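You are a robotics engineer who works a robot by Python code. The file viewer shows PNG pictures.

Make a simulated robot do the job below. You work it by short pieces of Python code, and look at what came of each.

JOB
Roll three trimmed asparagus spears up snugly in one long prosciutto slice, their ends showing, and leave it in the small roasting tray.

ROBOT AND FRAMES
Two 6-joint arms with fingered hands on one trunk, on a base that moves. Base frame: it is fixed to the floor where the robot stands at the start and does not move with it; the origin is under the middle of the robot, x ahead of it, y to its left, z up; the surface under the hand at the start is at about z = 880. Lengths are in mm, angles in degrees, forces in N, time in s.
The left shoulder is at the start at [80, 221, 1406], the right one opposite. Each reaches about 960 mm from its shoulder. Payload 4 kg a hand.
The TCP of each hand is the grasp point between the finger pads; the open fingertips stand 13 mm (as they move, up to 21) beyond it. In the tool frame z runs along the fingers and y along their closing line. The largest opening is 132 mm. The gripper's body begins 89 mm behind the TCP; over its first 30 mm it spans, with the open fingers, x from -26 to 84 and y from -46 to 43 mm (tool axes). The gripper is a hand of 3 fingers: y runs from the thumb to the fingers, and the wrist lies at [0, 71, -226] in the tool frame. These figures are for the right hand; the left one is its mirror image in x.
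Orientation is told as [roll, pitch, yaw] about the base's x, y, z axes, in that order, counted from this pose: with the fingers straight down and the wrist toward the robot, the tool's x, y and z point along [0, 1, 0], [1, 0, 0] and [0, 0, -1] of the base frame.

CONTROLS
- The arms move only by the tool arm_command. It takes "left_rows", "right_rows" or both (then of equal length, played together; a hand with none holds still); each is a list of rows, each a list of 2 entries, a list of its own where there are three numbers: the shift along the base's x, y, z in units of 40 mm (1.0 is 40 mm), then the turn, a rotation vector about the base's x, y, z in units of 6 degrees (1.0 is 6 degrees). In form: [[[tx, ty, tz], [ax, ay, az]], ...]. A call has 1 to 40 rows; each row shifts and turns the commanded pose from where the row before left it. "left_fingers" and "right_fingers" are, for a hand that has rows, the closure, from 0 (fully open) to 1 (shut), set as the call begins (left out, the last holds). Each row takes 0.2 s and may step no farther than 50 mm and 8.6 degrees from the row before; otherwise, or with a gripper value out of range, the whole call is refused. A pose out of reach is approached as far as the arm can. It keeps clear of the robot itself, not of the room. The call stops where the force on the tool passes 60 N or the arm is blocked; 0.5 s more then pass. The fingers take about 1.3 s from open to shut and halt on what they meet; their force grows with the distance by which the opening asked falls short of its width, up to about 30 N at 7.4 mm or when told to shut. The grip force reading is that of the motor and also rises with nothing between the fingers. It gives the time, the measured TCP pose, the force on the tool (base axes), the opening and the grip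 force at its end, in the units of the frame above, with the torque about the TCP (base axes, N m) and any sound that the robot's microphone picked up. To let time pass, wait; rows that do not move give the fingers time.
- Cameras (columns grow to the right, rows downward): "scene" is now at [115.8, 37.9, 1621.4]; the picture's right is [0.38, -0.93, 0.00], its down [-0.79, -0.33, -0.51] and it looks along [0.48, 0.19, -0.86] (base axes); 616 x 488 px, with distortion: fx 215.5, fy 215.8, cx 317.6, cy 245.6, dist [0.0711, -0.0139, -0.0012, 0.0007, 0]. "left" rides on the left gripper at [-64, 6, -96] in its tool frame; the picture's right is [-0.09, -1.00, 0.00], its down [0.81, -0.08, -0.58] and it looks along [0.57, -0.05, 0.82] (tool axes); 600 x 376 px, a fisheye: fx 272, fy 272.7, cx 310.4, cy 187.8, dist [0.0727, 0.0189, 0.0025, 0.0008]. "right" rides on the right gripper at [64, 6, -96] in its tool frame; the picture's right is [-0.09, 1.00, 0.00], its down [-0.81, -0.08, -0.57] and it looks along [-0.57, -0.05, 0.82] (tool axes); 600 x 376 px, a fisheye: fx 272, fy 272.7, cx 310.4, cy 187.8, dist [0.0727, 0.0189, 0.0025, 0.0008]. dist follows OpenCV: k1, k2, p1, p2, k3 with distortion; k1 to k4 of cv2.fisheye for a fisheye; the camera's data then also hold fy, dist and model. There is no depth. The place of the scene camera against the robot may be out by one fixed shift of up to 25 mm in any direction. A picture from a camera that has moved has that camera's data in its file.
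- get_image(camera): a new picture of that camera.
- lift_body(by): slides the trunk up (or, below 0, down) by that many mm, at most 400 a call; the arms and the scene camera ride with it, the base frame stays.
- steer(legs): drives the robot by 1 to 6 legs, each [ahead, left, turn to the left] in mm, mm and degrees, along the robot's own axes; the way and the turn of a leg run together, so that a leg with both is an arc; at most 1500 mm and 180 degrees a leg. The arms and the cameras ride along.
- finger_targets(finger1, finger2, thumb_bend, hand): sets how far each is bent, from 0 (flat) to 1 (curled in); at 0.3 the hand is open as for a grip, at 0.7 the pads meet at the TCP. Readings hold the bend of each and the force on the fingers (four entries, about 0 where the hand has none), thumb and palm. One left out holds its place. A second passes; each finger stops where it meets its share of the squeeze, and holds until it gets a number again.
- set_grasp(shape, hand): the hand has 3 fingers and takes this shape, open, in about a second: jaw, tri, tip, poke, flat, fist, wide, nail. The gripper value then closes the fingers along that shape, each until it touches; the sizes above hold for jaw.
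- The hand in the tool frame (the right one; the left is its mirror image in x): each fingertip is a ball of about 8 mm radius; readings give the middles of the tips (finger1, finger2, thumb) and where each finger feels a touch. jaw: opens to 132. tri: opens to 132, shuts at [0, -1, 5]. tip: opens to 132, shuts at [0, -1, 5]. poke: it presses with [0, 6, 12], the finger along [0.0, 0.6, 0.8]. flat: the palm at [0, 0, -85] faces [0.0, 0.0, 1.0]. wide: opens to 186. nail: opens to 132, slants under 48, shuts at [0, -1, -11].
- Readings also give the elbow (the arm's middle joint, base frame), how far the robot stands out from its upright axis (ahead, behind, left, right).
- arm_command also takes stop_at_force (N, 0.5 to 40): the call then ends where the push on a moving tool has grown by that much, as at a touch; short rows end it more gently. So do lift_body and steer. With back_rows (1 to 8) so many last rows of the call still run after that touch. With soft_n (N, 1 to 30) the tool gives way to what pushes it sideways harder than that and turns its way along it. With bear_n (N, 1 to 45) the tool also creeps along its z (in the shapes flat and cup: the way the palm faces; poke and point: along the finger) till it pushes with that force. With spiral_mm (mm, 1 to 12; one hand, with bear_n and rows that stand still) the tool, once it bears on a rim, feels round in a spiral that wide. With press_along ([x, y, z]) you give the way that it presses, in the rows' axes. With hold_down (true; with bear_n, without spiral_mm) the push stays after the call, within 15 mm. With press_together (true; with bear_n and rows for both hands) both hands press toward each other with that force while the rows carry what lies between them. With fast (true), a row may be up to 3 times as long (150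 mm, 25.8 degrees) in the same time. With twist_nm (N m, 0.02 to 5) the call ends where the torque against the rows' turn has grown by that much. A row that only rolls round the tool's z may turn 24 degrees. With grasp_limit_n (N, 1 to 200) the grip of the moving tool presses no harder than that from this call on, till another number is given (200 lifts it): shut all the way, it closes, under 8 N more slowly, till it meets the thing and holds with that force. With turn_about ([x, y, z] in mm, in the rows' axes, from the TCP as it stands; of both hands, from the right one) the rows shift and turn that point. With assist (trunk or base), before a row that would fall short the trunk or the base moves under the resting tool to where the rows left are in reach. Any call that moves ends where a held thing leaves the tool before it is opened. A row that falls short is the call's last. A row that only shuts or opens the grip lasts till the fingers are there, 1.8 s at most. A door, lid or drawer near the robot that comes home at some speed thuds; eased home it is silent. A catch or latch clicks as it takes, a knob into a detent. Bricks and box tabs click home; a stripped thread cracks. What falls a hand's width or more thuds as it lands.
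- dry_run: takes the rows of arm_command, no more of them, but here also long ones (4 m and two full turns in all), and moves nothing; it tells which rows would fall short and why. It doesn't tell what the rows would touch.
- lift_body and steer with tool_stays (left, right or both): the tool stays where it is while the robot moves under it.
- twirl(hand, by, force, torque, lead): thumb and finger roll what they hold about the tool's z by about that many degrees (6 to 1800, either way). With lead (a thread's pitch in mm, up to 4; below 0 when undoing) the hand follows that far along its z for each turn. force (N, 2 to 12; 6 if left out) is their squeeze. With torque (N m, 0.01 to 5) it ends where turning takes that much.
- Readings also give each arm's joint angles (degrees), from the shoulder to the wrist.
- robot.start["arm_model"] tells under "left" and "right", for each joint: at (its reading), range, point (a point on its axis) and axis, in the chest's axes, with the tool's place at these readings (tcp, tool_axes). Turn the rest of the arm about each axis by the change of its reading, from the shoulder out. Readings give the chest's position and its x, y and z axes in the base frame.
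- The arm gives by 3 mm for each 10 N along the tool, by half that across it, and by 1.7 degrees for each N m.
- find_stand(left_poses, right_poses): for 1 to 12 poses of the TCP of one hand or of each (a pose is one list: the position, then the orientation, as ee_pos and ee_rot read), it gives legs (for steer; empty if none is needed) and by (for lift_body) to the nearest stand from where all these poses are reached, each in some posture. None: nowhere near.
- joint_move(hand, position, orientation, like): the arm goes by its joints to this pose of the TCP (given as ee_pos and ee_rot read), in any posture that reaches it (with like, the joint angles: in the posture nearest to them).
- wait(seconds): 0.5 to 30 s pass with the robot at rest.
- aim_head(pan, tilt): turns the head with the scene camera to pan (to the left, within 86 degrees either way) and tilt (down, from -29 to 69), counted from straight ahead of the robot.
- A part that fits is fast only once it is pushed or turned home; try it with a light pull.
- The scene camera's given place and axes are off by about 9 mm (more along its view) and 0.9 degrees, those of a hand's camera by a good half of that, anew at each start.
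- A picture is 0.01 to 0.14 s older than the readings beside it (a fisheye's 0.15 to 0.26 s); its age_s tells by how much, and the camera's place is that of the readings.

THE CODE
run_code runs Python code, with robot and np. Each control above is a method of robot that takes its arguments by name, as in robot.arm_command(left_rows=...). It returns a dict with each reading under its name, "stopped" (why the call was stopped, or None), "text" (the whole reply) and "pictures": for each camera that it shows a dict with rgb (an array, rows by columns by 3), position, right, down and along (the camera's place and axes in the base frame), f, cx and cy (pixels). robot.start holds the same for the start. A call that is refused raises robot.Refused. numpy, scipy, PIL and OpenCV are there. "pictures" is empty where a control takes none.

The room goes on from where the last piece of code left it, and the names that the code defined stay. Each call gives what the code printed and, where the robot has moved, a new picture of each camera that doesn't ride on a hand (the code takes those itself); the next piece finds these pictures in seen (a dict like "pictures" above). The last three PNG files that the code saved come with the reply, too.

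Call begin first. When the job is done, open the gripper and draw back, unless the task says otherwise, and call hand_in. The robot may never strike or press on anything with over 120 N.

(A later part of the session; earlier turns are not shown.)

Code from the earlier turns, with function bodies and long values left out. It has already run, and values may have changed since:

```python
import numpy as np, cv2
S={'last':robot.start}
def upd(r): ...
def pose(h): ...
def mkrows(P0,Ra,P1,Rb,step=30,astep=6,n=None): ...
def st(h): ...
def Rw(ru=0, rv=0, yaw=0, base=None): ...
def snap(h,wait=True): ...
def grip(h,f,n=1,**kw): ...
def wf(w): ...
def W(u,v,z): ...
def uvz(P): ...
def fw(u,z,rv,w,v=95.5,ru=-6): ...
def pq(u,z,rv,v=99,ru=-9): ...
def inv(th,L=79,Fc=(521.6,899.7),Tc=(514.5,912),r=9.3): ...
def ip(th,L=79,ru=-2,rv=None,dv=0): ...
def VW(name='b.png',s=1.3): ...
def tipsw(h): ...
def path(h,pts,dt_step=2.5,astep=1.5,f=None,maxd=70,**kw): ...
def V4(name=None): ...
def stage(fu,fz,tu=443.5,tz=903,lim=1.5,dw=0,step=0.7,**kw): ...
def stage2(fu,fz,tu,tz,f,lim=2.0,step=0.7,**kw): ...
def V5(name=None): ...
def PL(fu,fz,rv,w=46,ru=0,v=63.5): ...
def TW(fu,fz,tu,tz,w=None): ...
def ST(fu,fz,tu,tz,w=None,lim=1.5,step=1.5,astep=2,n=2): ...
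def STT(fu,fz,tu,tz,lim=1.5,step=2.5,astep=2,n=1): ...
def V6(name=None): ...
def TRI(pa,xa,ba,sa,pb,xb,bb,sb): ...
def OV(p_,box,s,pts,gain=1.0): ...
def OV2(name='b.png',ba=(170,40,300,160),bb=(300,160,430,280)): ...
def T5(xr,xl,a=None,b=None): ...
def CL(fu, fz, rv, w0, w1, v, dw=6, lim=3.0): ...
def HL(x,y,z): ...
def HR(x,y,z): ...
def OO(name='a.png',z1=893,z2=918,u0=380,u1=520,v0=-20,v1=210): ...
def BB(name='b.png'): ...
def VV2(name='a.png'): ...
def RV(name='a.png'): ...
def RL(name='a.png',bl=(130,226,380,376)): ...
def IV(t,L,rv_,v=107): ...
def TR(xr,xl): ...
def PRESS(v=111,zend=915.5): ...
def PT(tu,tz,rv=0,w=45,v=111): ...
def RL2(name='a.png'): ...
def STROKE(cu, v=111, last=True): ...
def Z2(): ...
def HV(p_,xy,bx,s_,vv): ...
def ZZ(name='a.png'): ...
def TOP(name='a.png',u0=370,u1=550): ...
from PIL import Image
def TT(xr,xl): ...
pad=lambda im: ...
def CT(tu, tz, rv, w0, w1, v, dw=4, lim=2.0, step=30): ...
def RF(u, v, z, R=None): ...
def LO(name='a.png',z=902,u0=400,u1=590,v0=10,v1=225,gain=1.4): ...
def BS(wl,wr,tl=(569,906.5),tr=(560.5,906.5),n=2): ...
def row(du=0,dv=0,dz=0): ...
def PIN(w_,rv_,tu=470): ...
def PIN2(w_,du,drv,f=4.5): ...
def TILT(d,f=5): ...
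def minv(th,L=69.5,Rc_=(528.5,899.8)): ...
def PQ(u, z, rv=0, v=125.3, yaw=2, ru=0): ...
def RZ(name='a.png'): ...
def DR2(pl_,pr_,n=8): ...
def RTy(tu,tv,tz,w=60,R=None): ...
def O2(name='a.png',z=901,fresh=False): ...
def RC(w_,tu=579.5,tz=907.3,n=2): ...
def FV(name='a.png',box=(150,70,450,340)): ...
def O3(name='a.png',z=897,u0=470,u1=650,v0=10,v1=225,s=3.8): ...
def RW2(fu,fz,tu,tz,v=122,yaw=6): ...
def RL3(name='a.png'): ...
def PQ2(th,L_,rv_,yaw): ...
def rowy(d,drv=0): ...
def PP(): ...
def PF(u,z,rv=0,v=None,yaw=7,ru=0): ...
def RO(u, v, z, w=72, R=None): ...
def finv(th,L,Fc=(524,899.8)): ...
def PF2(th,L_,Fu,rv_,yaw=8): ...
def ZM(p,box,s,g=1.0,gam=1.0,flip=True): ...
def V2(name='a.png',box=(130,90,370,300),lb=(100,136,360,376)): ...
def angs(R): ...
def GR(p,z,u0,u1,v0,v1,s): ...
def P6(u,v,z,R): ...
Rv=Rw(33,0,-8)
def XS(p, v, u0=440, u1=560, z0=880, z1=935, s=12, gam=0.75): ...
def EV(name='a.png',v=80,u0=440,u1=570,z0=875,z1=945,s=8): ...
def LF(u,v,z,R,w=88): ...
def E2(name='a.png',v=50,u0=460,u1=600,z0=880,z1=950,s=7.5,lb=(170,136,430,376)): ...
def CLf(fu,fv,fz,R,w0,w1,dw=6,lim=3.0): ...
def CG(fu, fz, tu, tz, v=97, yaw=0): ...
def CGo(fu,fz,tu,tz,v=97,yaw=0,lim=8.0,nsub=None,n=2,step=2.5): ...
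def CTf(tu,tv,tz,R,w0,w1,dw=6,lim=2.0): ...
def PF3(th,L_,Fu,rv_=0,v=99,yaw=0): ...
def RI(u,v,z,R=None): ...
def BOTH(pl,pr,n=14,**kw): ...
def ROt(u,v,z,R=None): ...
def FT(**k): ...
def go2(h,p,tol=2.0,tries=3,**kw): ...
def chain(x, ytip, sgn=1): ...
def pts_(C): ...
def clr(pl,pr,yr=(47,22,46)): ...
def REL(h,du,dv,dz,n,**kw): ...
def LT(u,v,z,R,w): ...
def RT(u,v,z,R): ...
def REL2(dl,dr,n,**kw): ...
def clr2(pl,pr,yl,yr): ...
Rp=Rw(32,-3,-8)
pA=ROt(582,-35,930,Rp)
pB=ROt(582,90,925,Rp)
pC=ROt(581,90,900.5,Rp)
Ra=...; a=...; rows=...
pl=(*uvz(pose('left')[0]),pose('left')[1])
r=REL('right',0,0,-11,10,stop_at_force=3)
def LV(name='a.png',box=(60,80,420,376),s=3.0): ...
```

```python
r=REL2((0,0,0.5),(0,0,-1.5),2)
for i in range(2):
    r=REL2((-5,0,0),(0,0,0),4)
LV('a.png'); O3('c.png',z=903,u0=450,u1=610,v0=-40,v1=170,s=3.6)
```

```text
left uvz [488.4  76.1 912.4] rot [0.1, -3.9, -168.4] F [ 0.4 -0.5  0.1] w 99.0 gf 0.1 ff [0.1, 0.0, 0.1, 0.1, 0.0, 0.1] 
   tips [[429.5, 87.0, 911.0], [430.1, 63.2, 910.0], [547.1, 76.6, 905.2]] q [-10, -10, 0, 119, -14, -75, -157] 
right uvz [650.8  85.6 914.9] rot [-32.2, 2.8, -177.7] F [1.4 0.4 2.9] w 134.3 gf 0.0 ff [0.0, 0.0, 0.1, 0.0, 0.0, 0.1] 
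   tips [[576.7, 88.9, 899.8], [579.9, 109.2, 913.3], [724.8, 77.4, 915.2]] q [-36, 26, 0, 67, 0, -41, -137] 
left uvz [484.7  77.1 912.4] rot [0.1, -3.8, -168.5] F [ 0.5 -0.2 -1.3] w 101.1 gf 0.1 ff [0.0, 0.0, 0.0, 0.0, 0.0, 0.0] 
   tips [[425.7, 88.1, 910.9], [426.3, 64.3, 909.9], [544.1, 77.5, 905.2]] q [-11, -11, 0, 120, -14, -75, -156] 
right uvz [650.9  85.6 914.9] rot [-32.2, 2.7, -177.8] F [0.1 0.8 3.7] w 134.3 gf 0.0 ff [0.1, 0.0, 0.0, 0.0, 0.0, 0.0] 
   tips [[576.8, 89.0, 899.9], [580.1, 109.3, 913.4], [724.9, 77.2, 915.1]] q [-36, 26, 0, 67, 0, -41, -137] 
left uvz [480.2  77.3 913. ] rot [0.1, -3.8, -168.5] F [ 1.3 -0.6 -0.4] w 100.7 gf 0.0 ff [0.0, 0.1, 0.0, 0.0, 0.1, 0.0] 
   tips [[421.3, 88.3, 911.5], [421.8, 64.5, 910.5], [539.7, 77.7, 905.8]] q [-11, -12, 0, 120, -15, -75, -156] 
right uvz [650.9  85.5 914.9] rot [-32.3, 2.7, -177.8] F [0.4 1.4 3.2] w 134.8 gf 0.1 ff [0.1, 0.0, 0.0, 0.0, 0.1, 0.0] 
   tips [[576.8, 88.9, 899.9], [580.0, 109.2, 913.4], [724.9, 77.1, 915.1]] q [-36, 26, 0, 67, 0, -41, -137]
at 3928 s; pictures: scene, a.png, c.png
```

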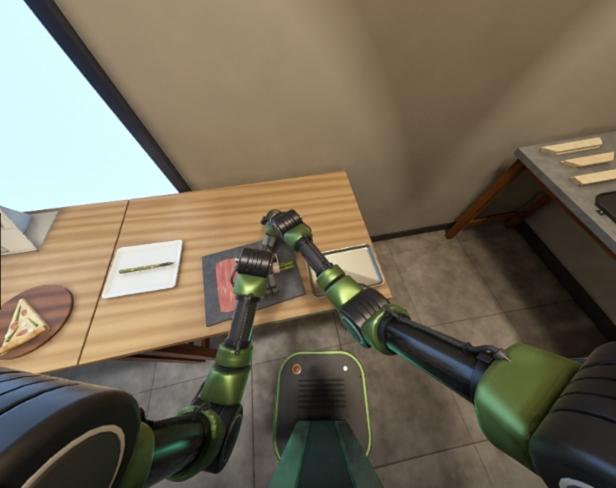

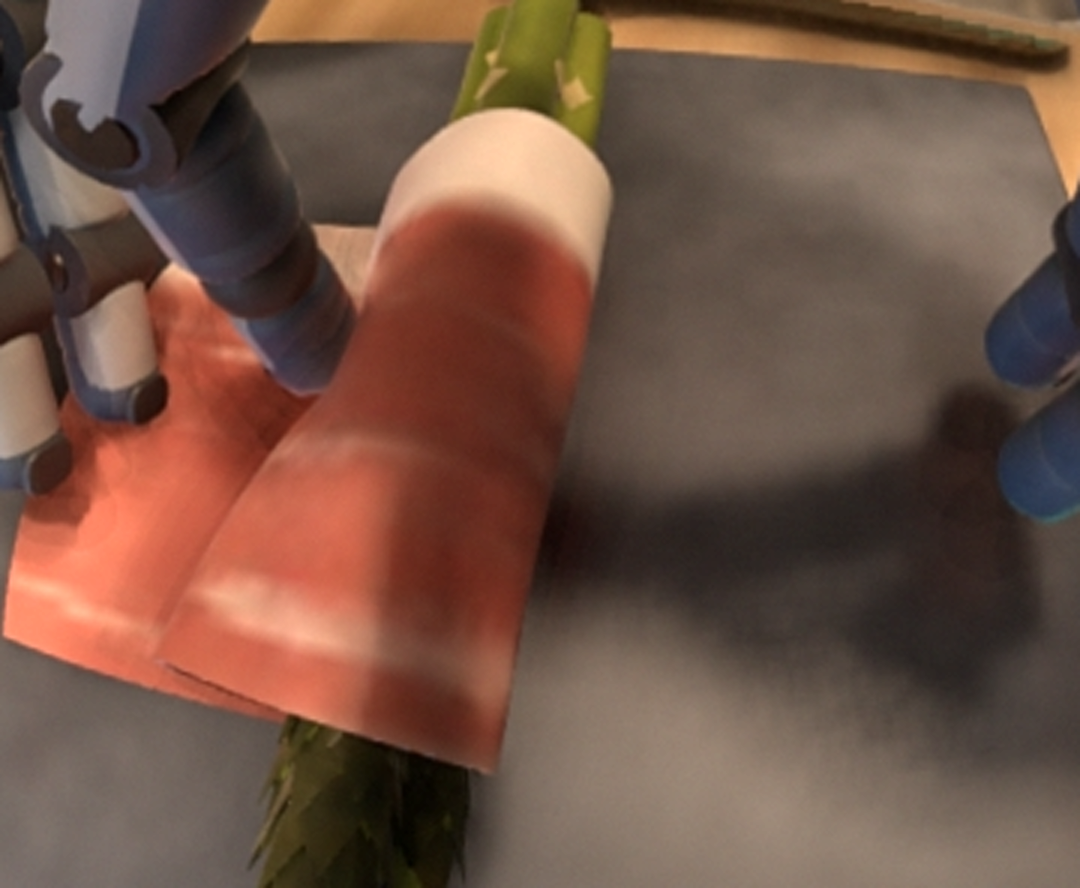

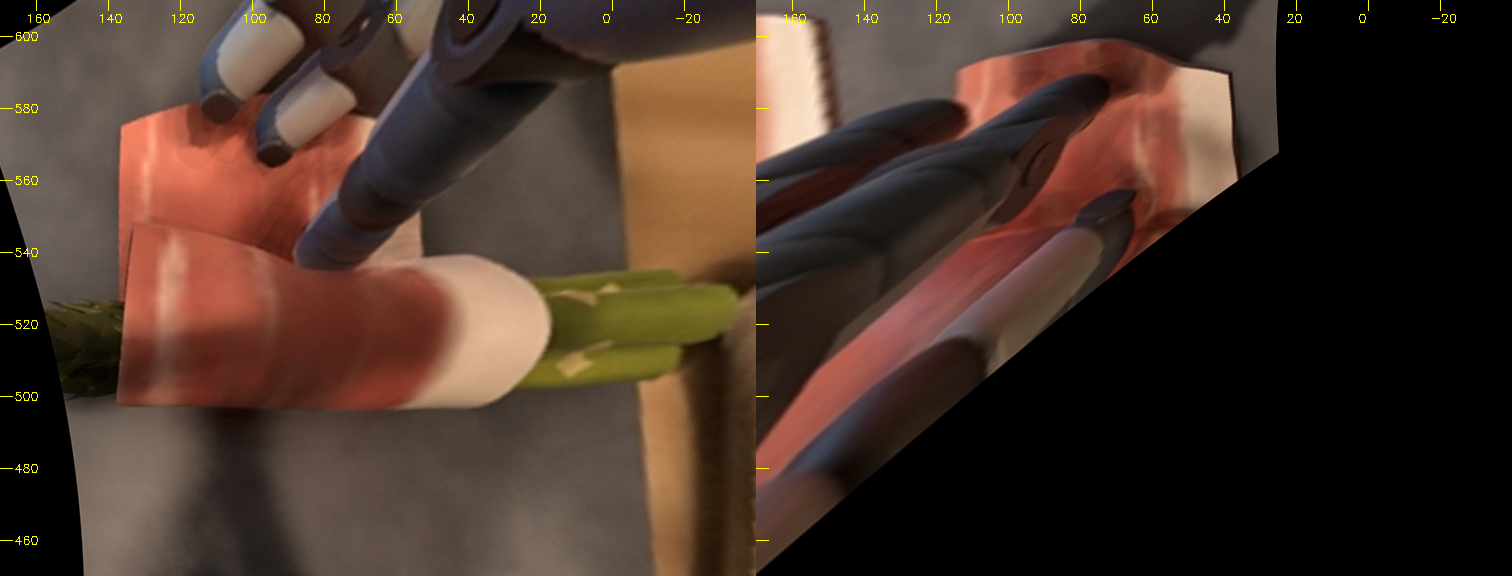

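```python
for i in range(2):
    r=REL2((-3,0,-0.3),(0,0,0),3)
    r=upd(robot.wait(seconds=0.6)); print(r['left_ft_force'],r['right_ft_force'],r['left_width'],r['right_width'])
LV('a.png'); O3('c.png',z=903,u0=450,u1=610,v0=-40,v1=170,s=3.6)
```

```text
left uvz [477.8  78.  912.8] rot [0.0, -3.8, -168.5] F [ 1.7 -0.7  0.2] w 100.4 gf 0.0 ff [0.1, 0.1, 0.0, 0.0, 0.0, 0.1] 
   tips [[418.9, 89.0, 911.3], [419.4, 65.2, 910.3], [536.5, 78.8, 904.7]] q [-11, -12, 0, 121, -15, -75, -156] 
right uvz [650.8  85.5 914.9] rot [-32.2, 2.7, -177.7] F [-0.2  0.6  3.9] w 134.8 gf 0.0 ff [0.0, 0.0, 0.0, 0.0, 0.0, 0.0] 
   tips [[576.7, 88.8, 899.9], [579.9, 109.1, 913.4], [724.8, 77.3, 915.1]] q [-36, 26, 0, 67, 0, -41, -137] 
[1.7, 0.3, 0.2] [-0.3, 0.9, 3.1] 100.4 134.8
left uvz [473.3  76.7 913.6] rot [0.0, -3.7, -168.5] F [0.4 1.2 0.7] w 101.2 gf 0.0 ff [0.0, 0.1, 0.1, 0.1, 0.1, 0.0] 
   tips [[414.4, 87.7, 912.0], [414.9, 63.9, 911.0], [532.0, 77.5, 905.6]] q [-11, -13, 0, 121, -15, -75, -156] 
right uvz [650.9  85.5 914.9] rot [-32.2, 2.7, -177.6] F [ 1.  -0.5  3.5] w 134.9 gf 0.0 ff [0.1, 0.0, 0.1, 0.0, 0.1, 0.1] 
   tips [[576.8, 88.6, 899.9], [580.0, 109.0, 913.4], [724.9, 77.4, 915.1]] q [-36, 26, 0, 67, 0, -41, -137] 
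[1.1, 0.1, 0.1] [0.5, 1.1, 3.6] 100.8 134.9
at 3934 s; pictures: scene, a.png, c.png
```

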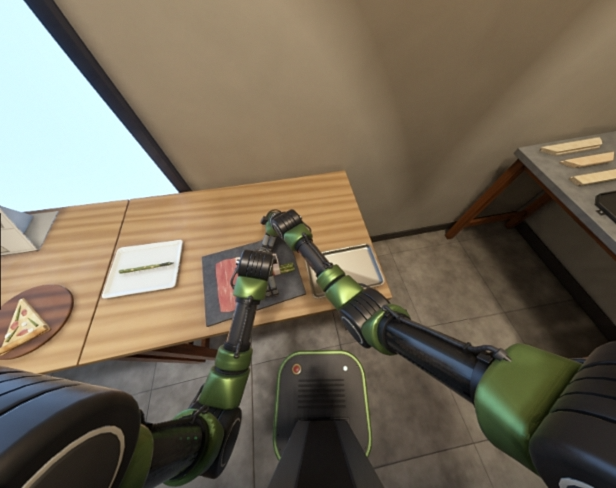

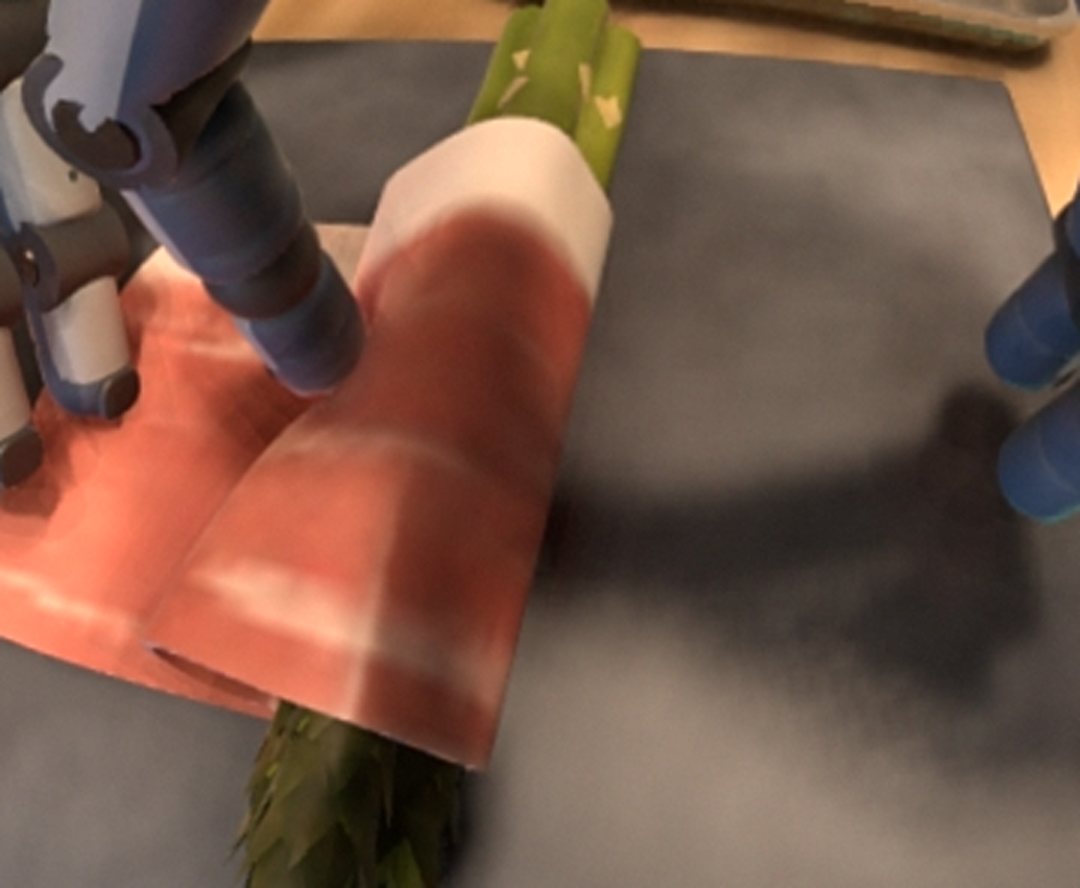

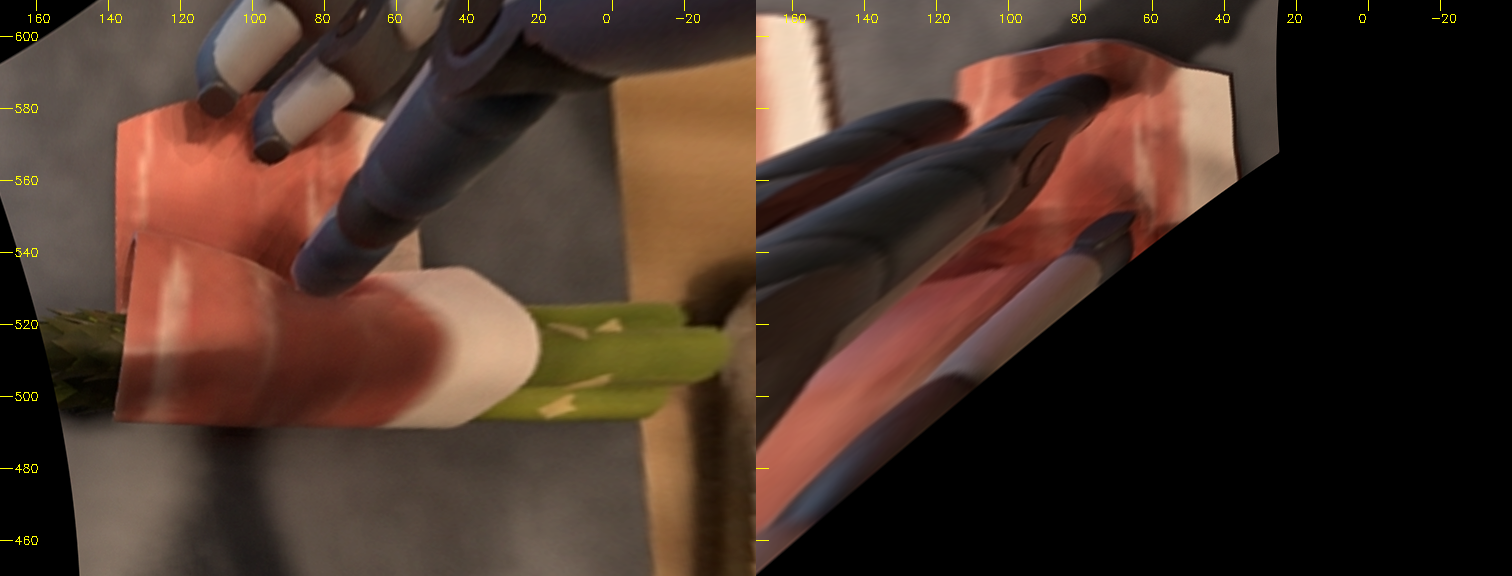

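```python
r=REL2((5,0,0),(0,0,0),5)
r=REL2((8,0,3),(0,0,4),4)
r=REL2((0,0,0),(18,0,16),5)
r=REL('right',0,-125,8,20)
r=path('right',[(610,-42,942,Rv),(560,-45,936,Rv),(512,-45,934,Rv)],dt_step=5,astep=2)
r=REL('left',6,0,36,8)
E2('a.png',v=34,u0=470,u1=590,z0=880,z1=960,s=8,lb=(120,110,420,376)); O3('c.png',z=900,u0=450,u1=610,v0=-40,v1=170,s=3.6)
```

```text
left uvz [479.   76.8 911.9] rot [0.0, -3.8, -168.5] F [-0.1 -0.3  1. ] w 101.2 gf 0.1 ff [0.1, 0.0, 0.0, 0.0, 0.0, 0.0] 
   tips [[420.1, 87.7, 910.4], [420.6, 63.9, 909.4], [537.7, 77.6, 903.8]] q [-11, -12, 0, 120, -15, -75, -156] 
right uvz [650.7  85.4 914.9] rot [-32.2, 2.7, -177.6] F [0.3 0.6 3.6] w 134.8 gf 0.0 ff [0.0, 0.1, 0.1, 0.1, 0.1, 0.0] 
   tips [[576.7, 88.5, 899.9], [579.8, 108.9, 913.4], [724.8, 77.3, 915.1]] q [-36, 26, 0, 67, 0, -41, -137] 
left uvz [487.6  77.9 916.6] rot [0.1, -3.8, -168.6] F [ 0.2 -0.2 -0.1] w 101.2 gf 0.0 ff [0.0, 0.1, 0.1, 0.1, 0.0, 0.0] 
   tips [[428.7, 89.0, 915.1], [429.2, 65.2, 914.1], [546.3, 78.6, 908.5]] q [-10, -11, 0, 120, -14, -76, -157] 
right uvz [650.3  86.  918. ] rot [-32.2, 2.9, -177.6] F [ 0.  -0.4  0.7] w 134.1 gf 0.2 ff [0.0, 0.0, 0.0, 0.0, 0.0, 0.1] 
   tips [[576.3, 89.1, 902.8], [579.4, 109.5, 916.3], [724.4, 77.9, 918.5]] q [-36, 26, 0, 68, -1, -41, -137] 
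left uvz [487.6  77.9 916.5] rot [0.1, -3.8, -168.6] F [ 0.  -0.5  0. ] w 101.2 gf 0.1 ff [0.0, 0.0, 0.1, 0.0, 0.0, 0.0] 
   tips [[428.7, 89.0, 915.0], [429.2, 65.2, 914.0], [546.3, 78.6, 908.4]] q [-10, -11, 0, 120, -14, -76, -157] 
right uvz [668.6  87.1 933.5] rot [-32.2, 2.9, -177.6] F [-0.4 -0.6  0.1] w 134.1 gf 0.1 ff [0.0, 0.1, 0.1, 0.1, 0.0, 0.0] 
   tips [[594.5, 90.2, 918.3], [597.7, 110.6, 931.8], [742.6, 79.0, 934.0]] q [-35, 29, 0, 66, 0, -42, -138] 
right uvz [667.9 -36.7 941.6] rot [-32.2, 2.9, -177.6] F [0.5 0.6 0.7] w 134.1 gf 0.1 ff [0.0, 0.1, 0.0, 0.0, 0.0, 0.0] 
   tips [[593.9, -33.5, 926.4], [597.0, -13.2, 939.9], [742.0, -44.8, 942.1]] q [-23, 22, 0, 77, 14, -48, -155] 
right uvz [511.3 -46.9 933.9] rot [-33.1, 0.4, -177.3] F [ 0.  -0.4  0.8] w 134.1 gf 0.2 ff [0.0, 0.0, 0.0, 0.0, 0.0, 0.0] 
   tips [[436.7, -43.9, 921.8], [440.3, -23.8, 935.6], [585.4, -54.5, 931.1]] q [-25, 0, 0, 106, 12, -56, -150] 
left uvz [493.   78.1 951. ] rot [-0.1, -3.8, -168.4] F [ 0.1 -0.2  0. ] w 101.2 gf 0.0 ff [0.0, 0.0, 0.1, 0.0, 0.1, 0.1] 
   tips [[434.0, 89.0, 949.5], [434.6, 65.2, 948.5], [551.7, 79.1, 942.9]] q [-10, -8, 0, 124, -14, -82, -159]
at 3956 s; pictures: scene, a.png, c.png
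```

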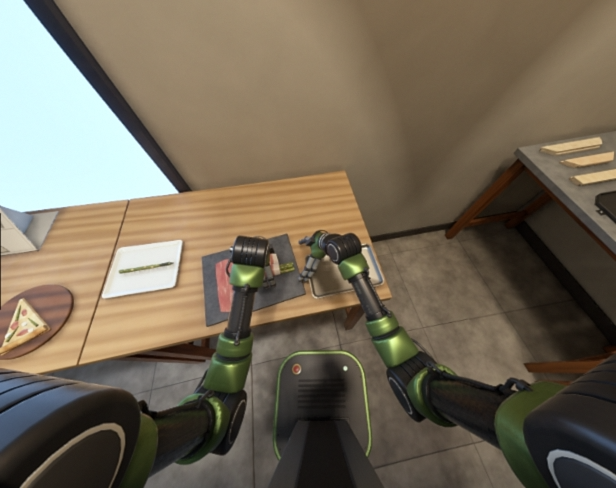

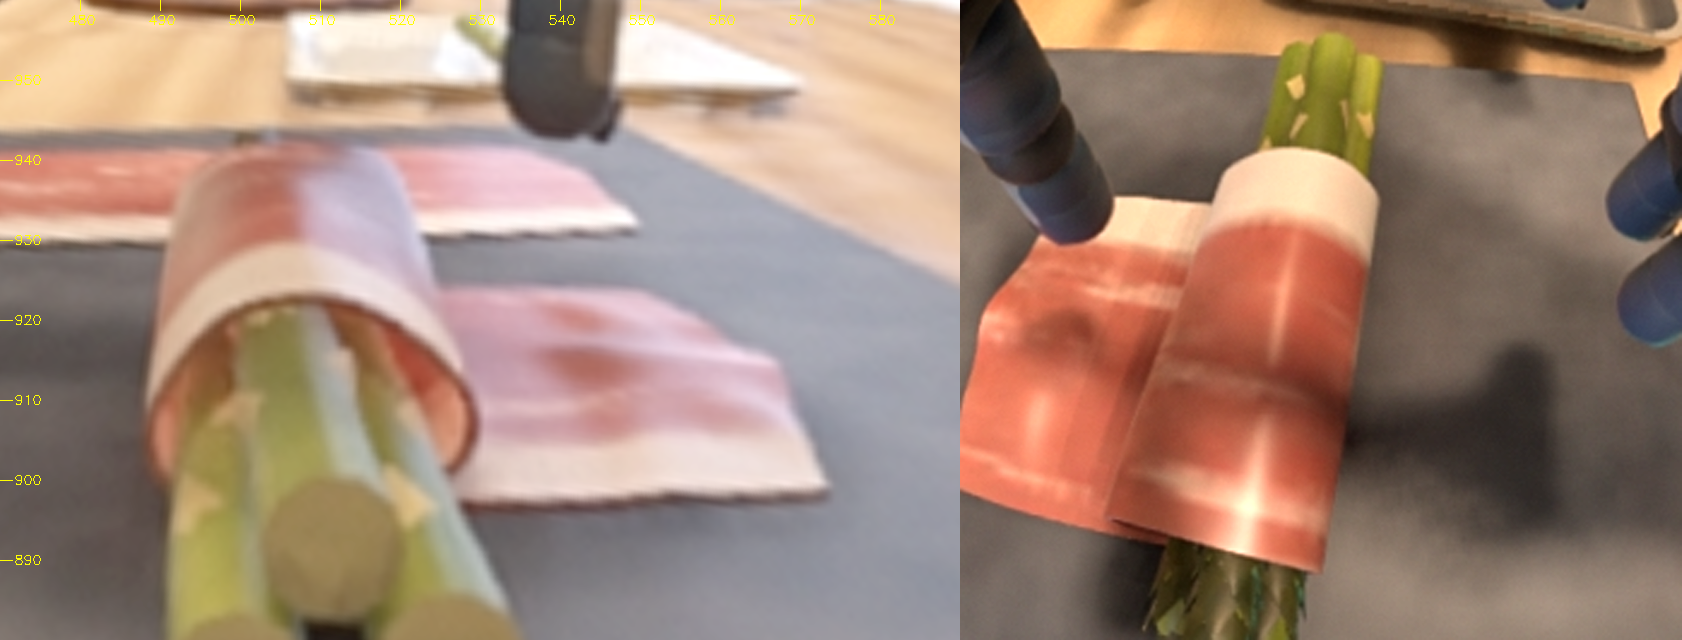

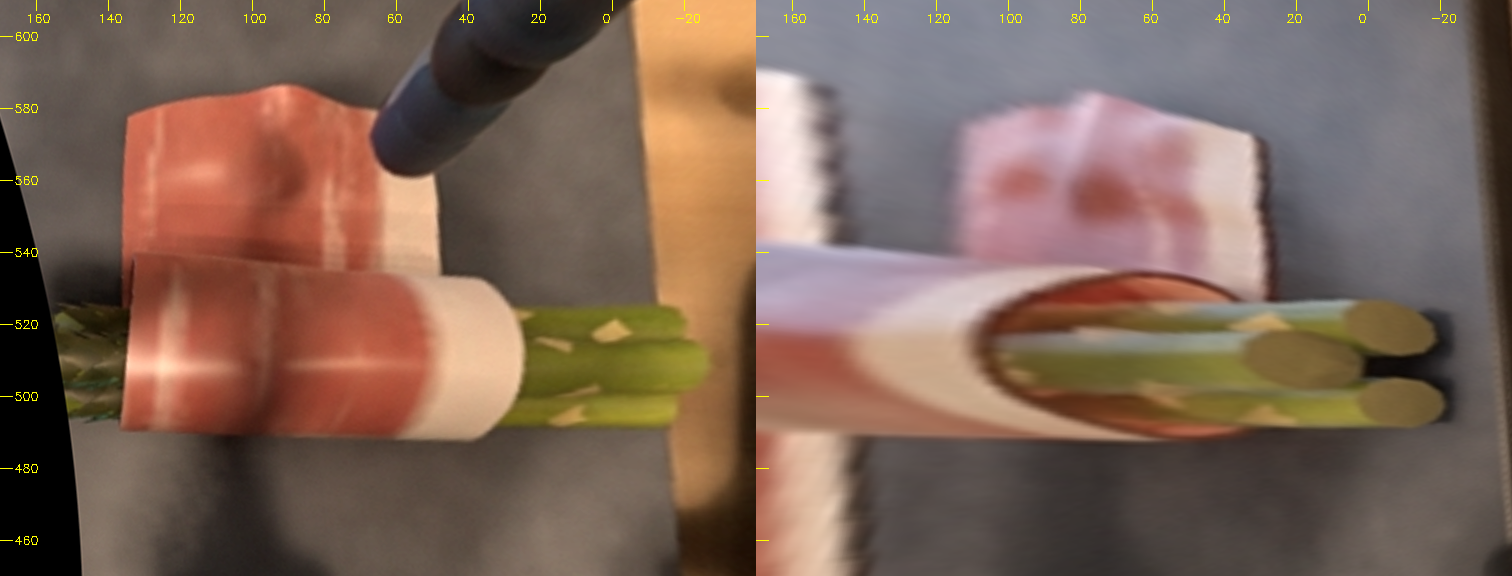

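```python
p,w_=CG(478,930,548,938,v=83,yaw=0); print(np.round(p[:3],1),w_)
r=path('left',[(p[0],p[1],955,p[3])],dt_step=4,astep=2)
r=grip('left',wf(w_),n=4,grasp_limit_n=8)
r=path('left',[p],dt_step=3)
p,w_=CG(478,903,548,912,v=83,yaw=0)
r=path('left',[p],dt_step=2,stop_at_force=2.5); print(r['stopped'])
E2('a.png',v=34,u0=470,u1=590,z0=880,z1=960,s=8,lb=(160,110,460,376))
```

```text
[512.   83.  938.5] 52.95565981523414
left uvz [512.7  80.8 954.9] rot [0.3, 5.9, -169.4] F [-0.8 -0.4  0.5] w 101.2 gf 0.1 ff [0.1, 0.1, 0.0, 0.0, 0.0, 0.0] 
   tips [[455.0, 92.6, 943.5], [455.4, 68.8, 942.6], [571.9, 80.7, 956.8]] q [-10, -12, 0, 126, -17, -71, -158] 
left uvz [511.2  84.4 939.7] rot [-0.2, 6.0, -169.4] F [-0.5 -0.9 -0.1] w 53.5 gf 0.1 ff [0.0, 0.0, 0.1, 0.0, 0.0, 0.1] 
   tips [[476.1, 96.5, 931.7], [477.3, 72.1, 931.3], [548.1, 84.4, 939.6]] q [-10, -12, 0, 124, -18, -68, -157] 
left uvz [514.   81.8 910.3] rot [0.0, 6.8, -169.9] F [ 0.4 -0.8  0.6] w 53.5 gf 0.0 ff [0.1, 0.0, 0.1, 0.0, 0.0, 0.0] 
   tips [[479.1, 94.1, 901.8], [480.1, 69.7, 901.4], [550.9, 81.4, 910.7]] q [-10, -14, 0, 120, -18, -62, -155] 
None
at 3965 s; pictures: scene, a.png
```

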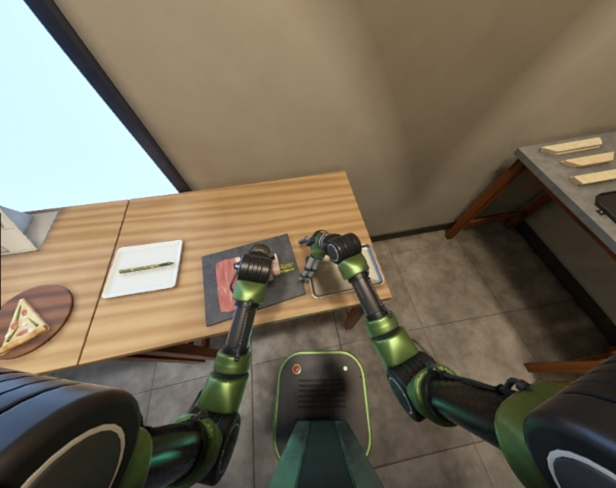

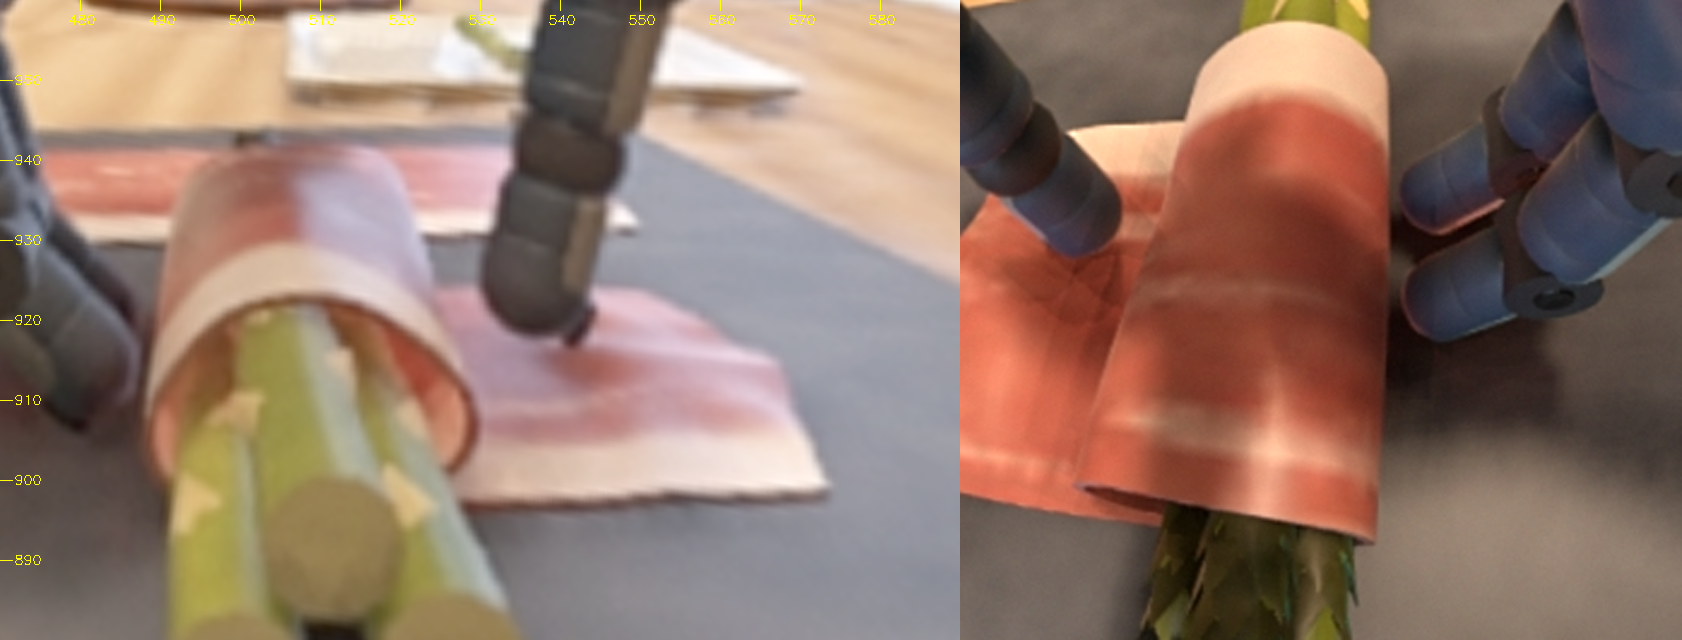

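```python
CGo(480,902,542,912.5,v=82,yaw=0,lim=3,step=1.5,nsub=1,n=3)
CGo(481.5,902,536.5,909,v=82,yaw=0,lim=3,step=1.5,nsub=1,n=3)
E2('a.png',v=34,u0=470,u1=590,z0=880,z1=960,s=8,lb=(160,110,460,376))
CGo(483,902,531.5,905,v=82,yaw=0,lim=3,step=1.5,nsub=1,n=3)
E2('b.png',v=34,u0=470,u1=590,z0=880,z1=960,s=8,lb=(160,110,460,376)); st('left')
```

```text
F [477.1  80.3 902.4] T [538.7  80.  913.5] w 43.6 [0.0, 0.1, 0.0, 0.0, 0.1, 0.0] [-0.2, 0.2, 0.3]
F [483.1  85.  903.6] T [534.5  84.8 909.6] w 35.4 [0.0, 0.0, 0.0, 0.0, 0.1, 0.0] [0.6, -1.0, 0.3]
F [484.5  80.5 902.8] T [531.6  81.  905.5] w 33.2 [0.0, 0.1, 0.1, 0.1, 0.1, 0.0] [0.8, 0.7, 2.8]
left uvz [506.9  80.5 908.6] rot [-0.3, 2.8, -169.4] F [0.2 0.8 2.2] w 33.3 gf 3.4 ff [0.0, 0.1, 0.1, 0.1, 0.0, 0.0] 
   tips [[484.5, 92.0, 902.7], [484.4, 69.0, 902.9], [531.6, 81.0, 905.5]] q [-10, -12, 0, 119, -17, -67, -156]
at 3970 s; pictures: scene, a.png, b.png
```

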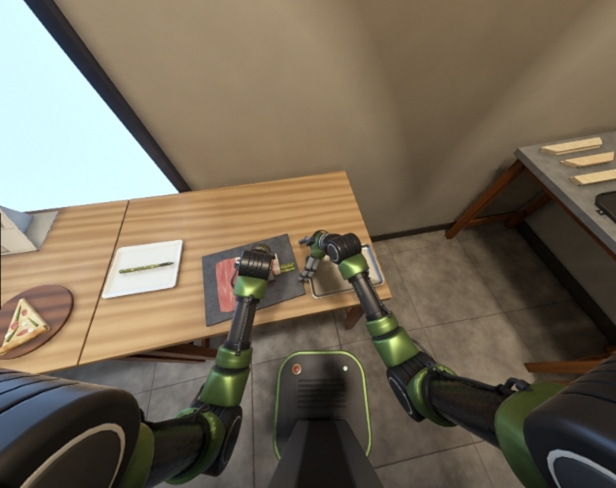

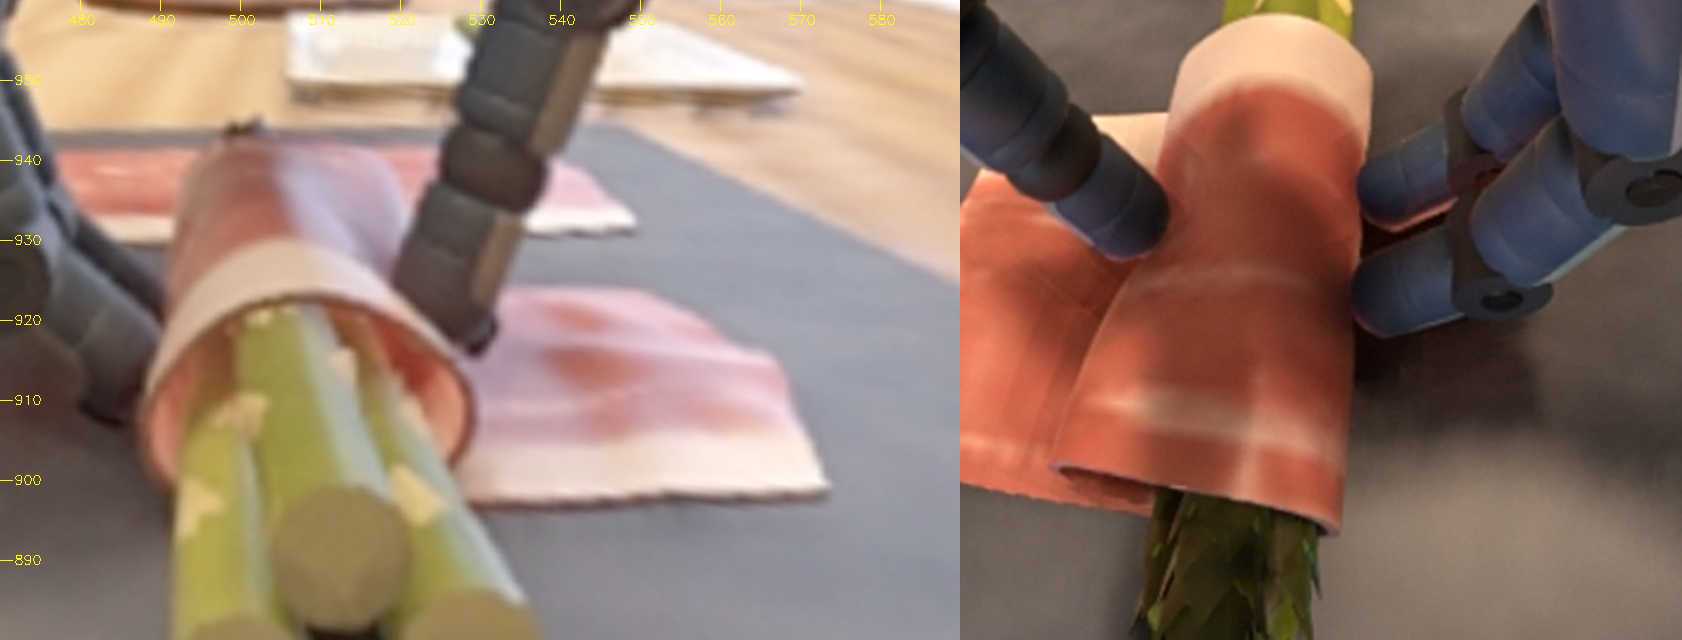

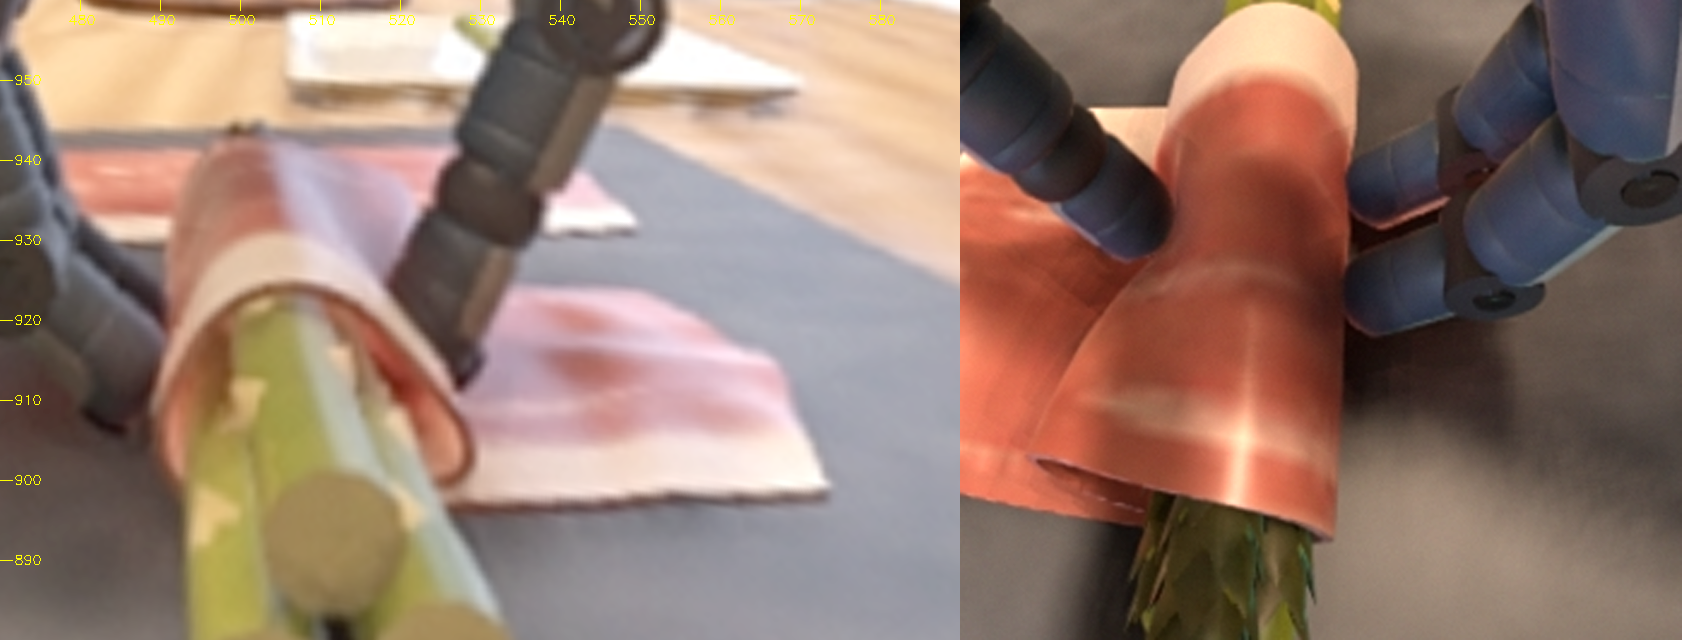

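```python
r=grip('left',wf(24),n=2,grasp_limit_n=3.5); print(r['left_width'])
r=REL('left',0,0,7,5)
E2('a.png',v=34,u0=470,u1=590,z0=880,z1=960,s=8,lb=(160,110,460,376)); O3('c.png',z=903,u0=450,u1=610,v0=-40,v1=170,s=3.6)
```

```text
30.9
left uvz [506.9  81.7 913.4] rot [-0.3, 2.8, -169.4] F [ 0.6 -0.8 -0.7] w 31.0 gf 3.8 ff [0.1, 0.1, 0.0, 0.0, 0.1, 0.0] 
   tips [[484.5, 93.1, 907.5], [485.3, 70.1, 906.6], [531.0, 81.7, 910.7]] q [-10, -12, 0, 120, -17, -68, -157]
at 3973 s; pictures: scene, a.png, c.png
```

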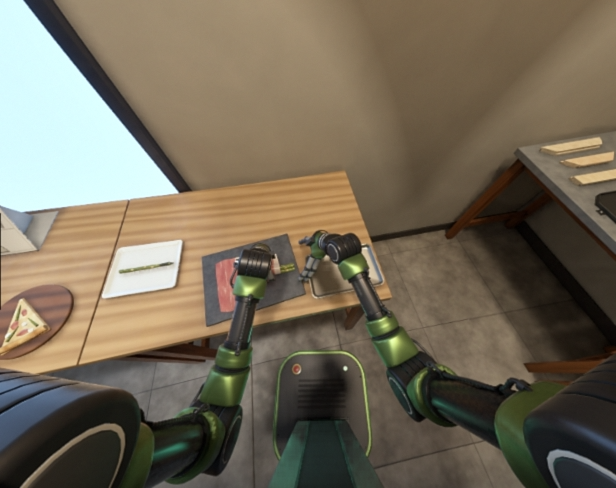

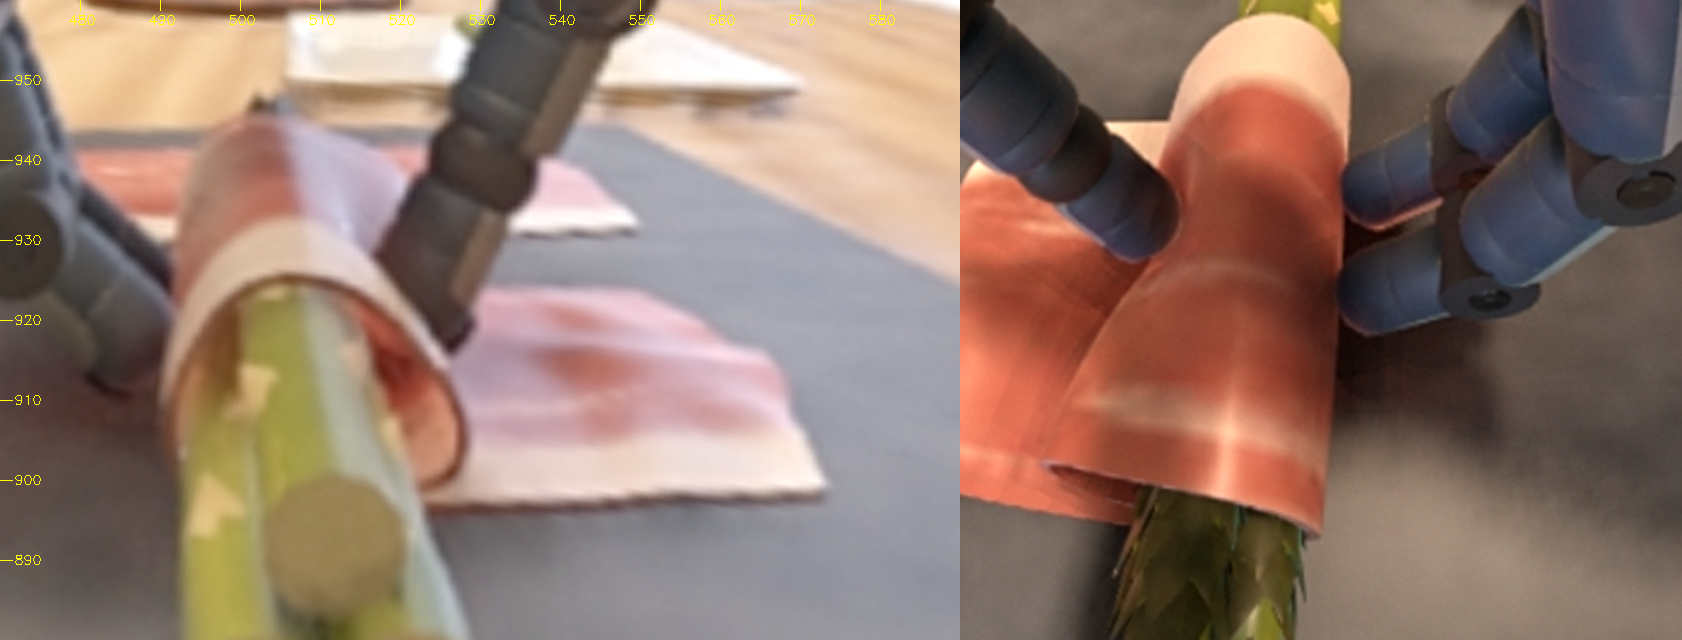

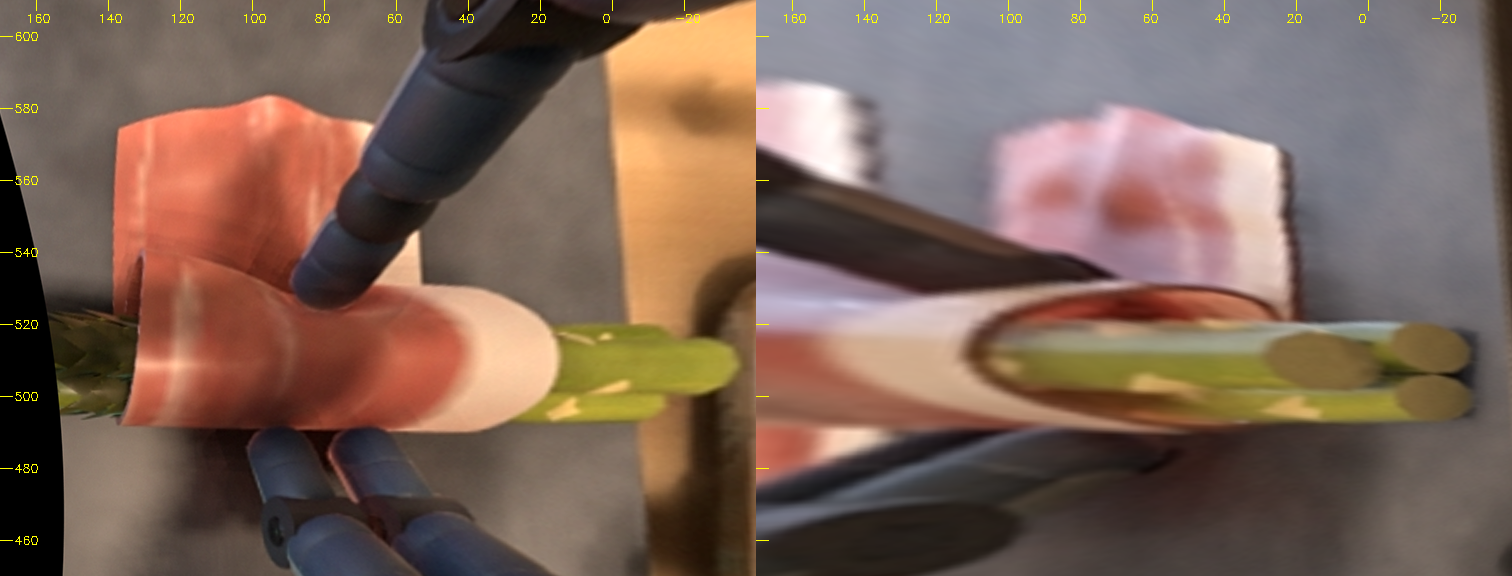

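```python
r=grip('left',wf(22),n=1,grasp_limit_n=5); print(r['left_width'])
r=REL('left',0,0,12,6)
E2('a.png',v=34,u0=470,u1=590,z0=880,z1=960,s=8,lb=(160,110,460,376)); O3('c.png',z=912,u0=450,u1=610,v0=-40,v1=170,s=3.6)
```

```text
28.9
left uvz [507.7  81.4 925.6] rot [-0.3, 2.8, -169.4] F [-0.1 -0.6 -0.5] w 19.4 gf 1.5 ff [0.1, 0.1, 0.1, 0.0, 0.0, 0.1] 
   tips [[491.5, 93.4, 919.4], [490.9, 69.4, 919.7], [524.8, 81.1, 922.1]] q [-10, -12, 0, 121, -16, -70, -157]
at 3980 s; pictures: scene, a.png, c.png
```

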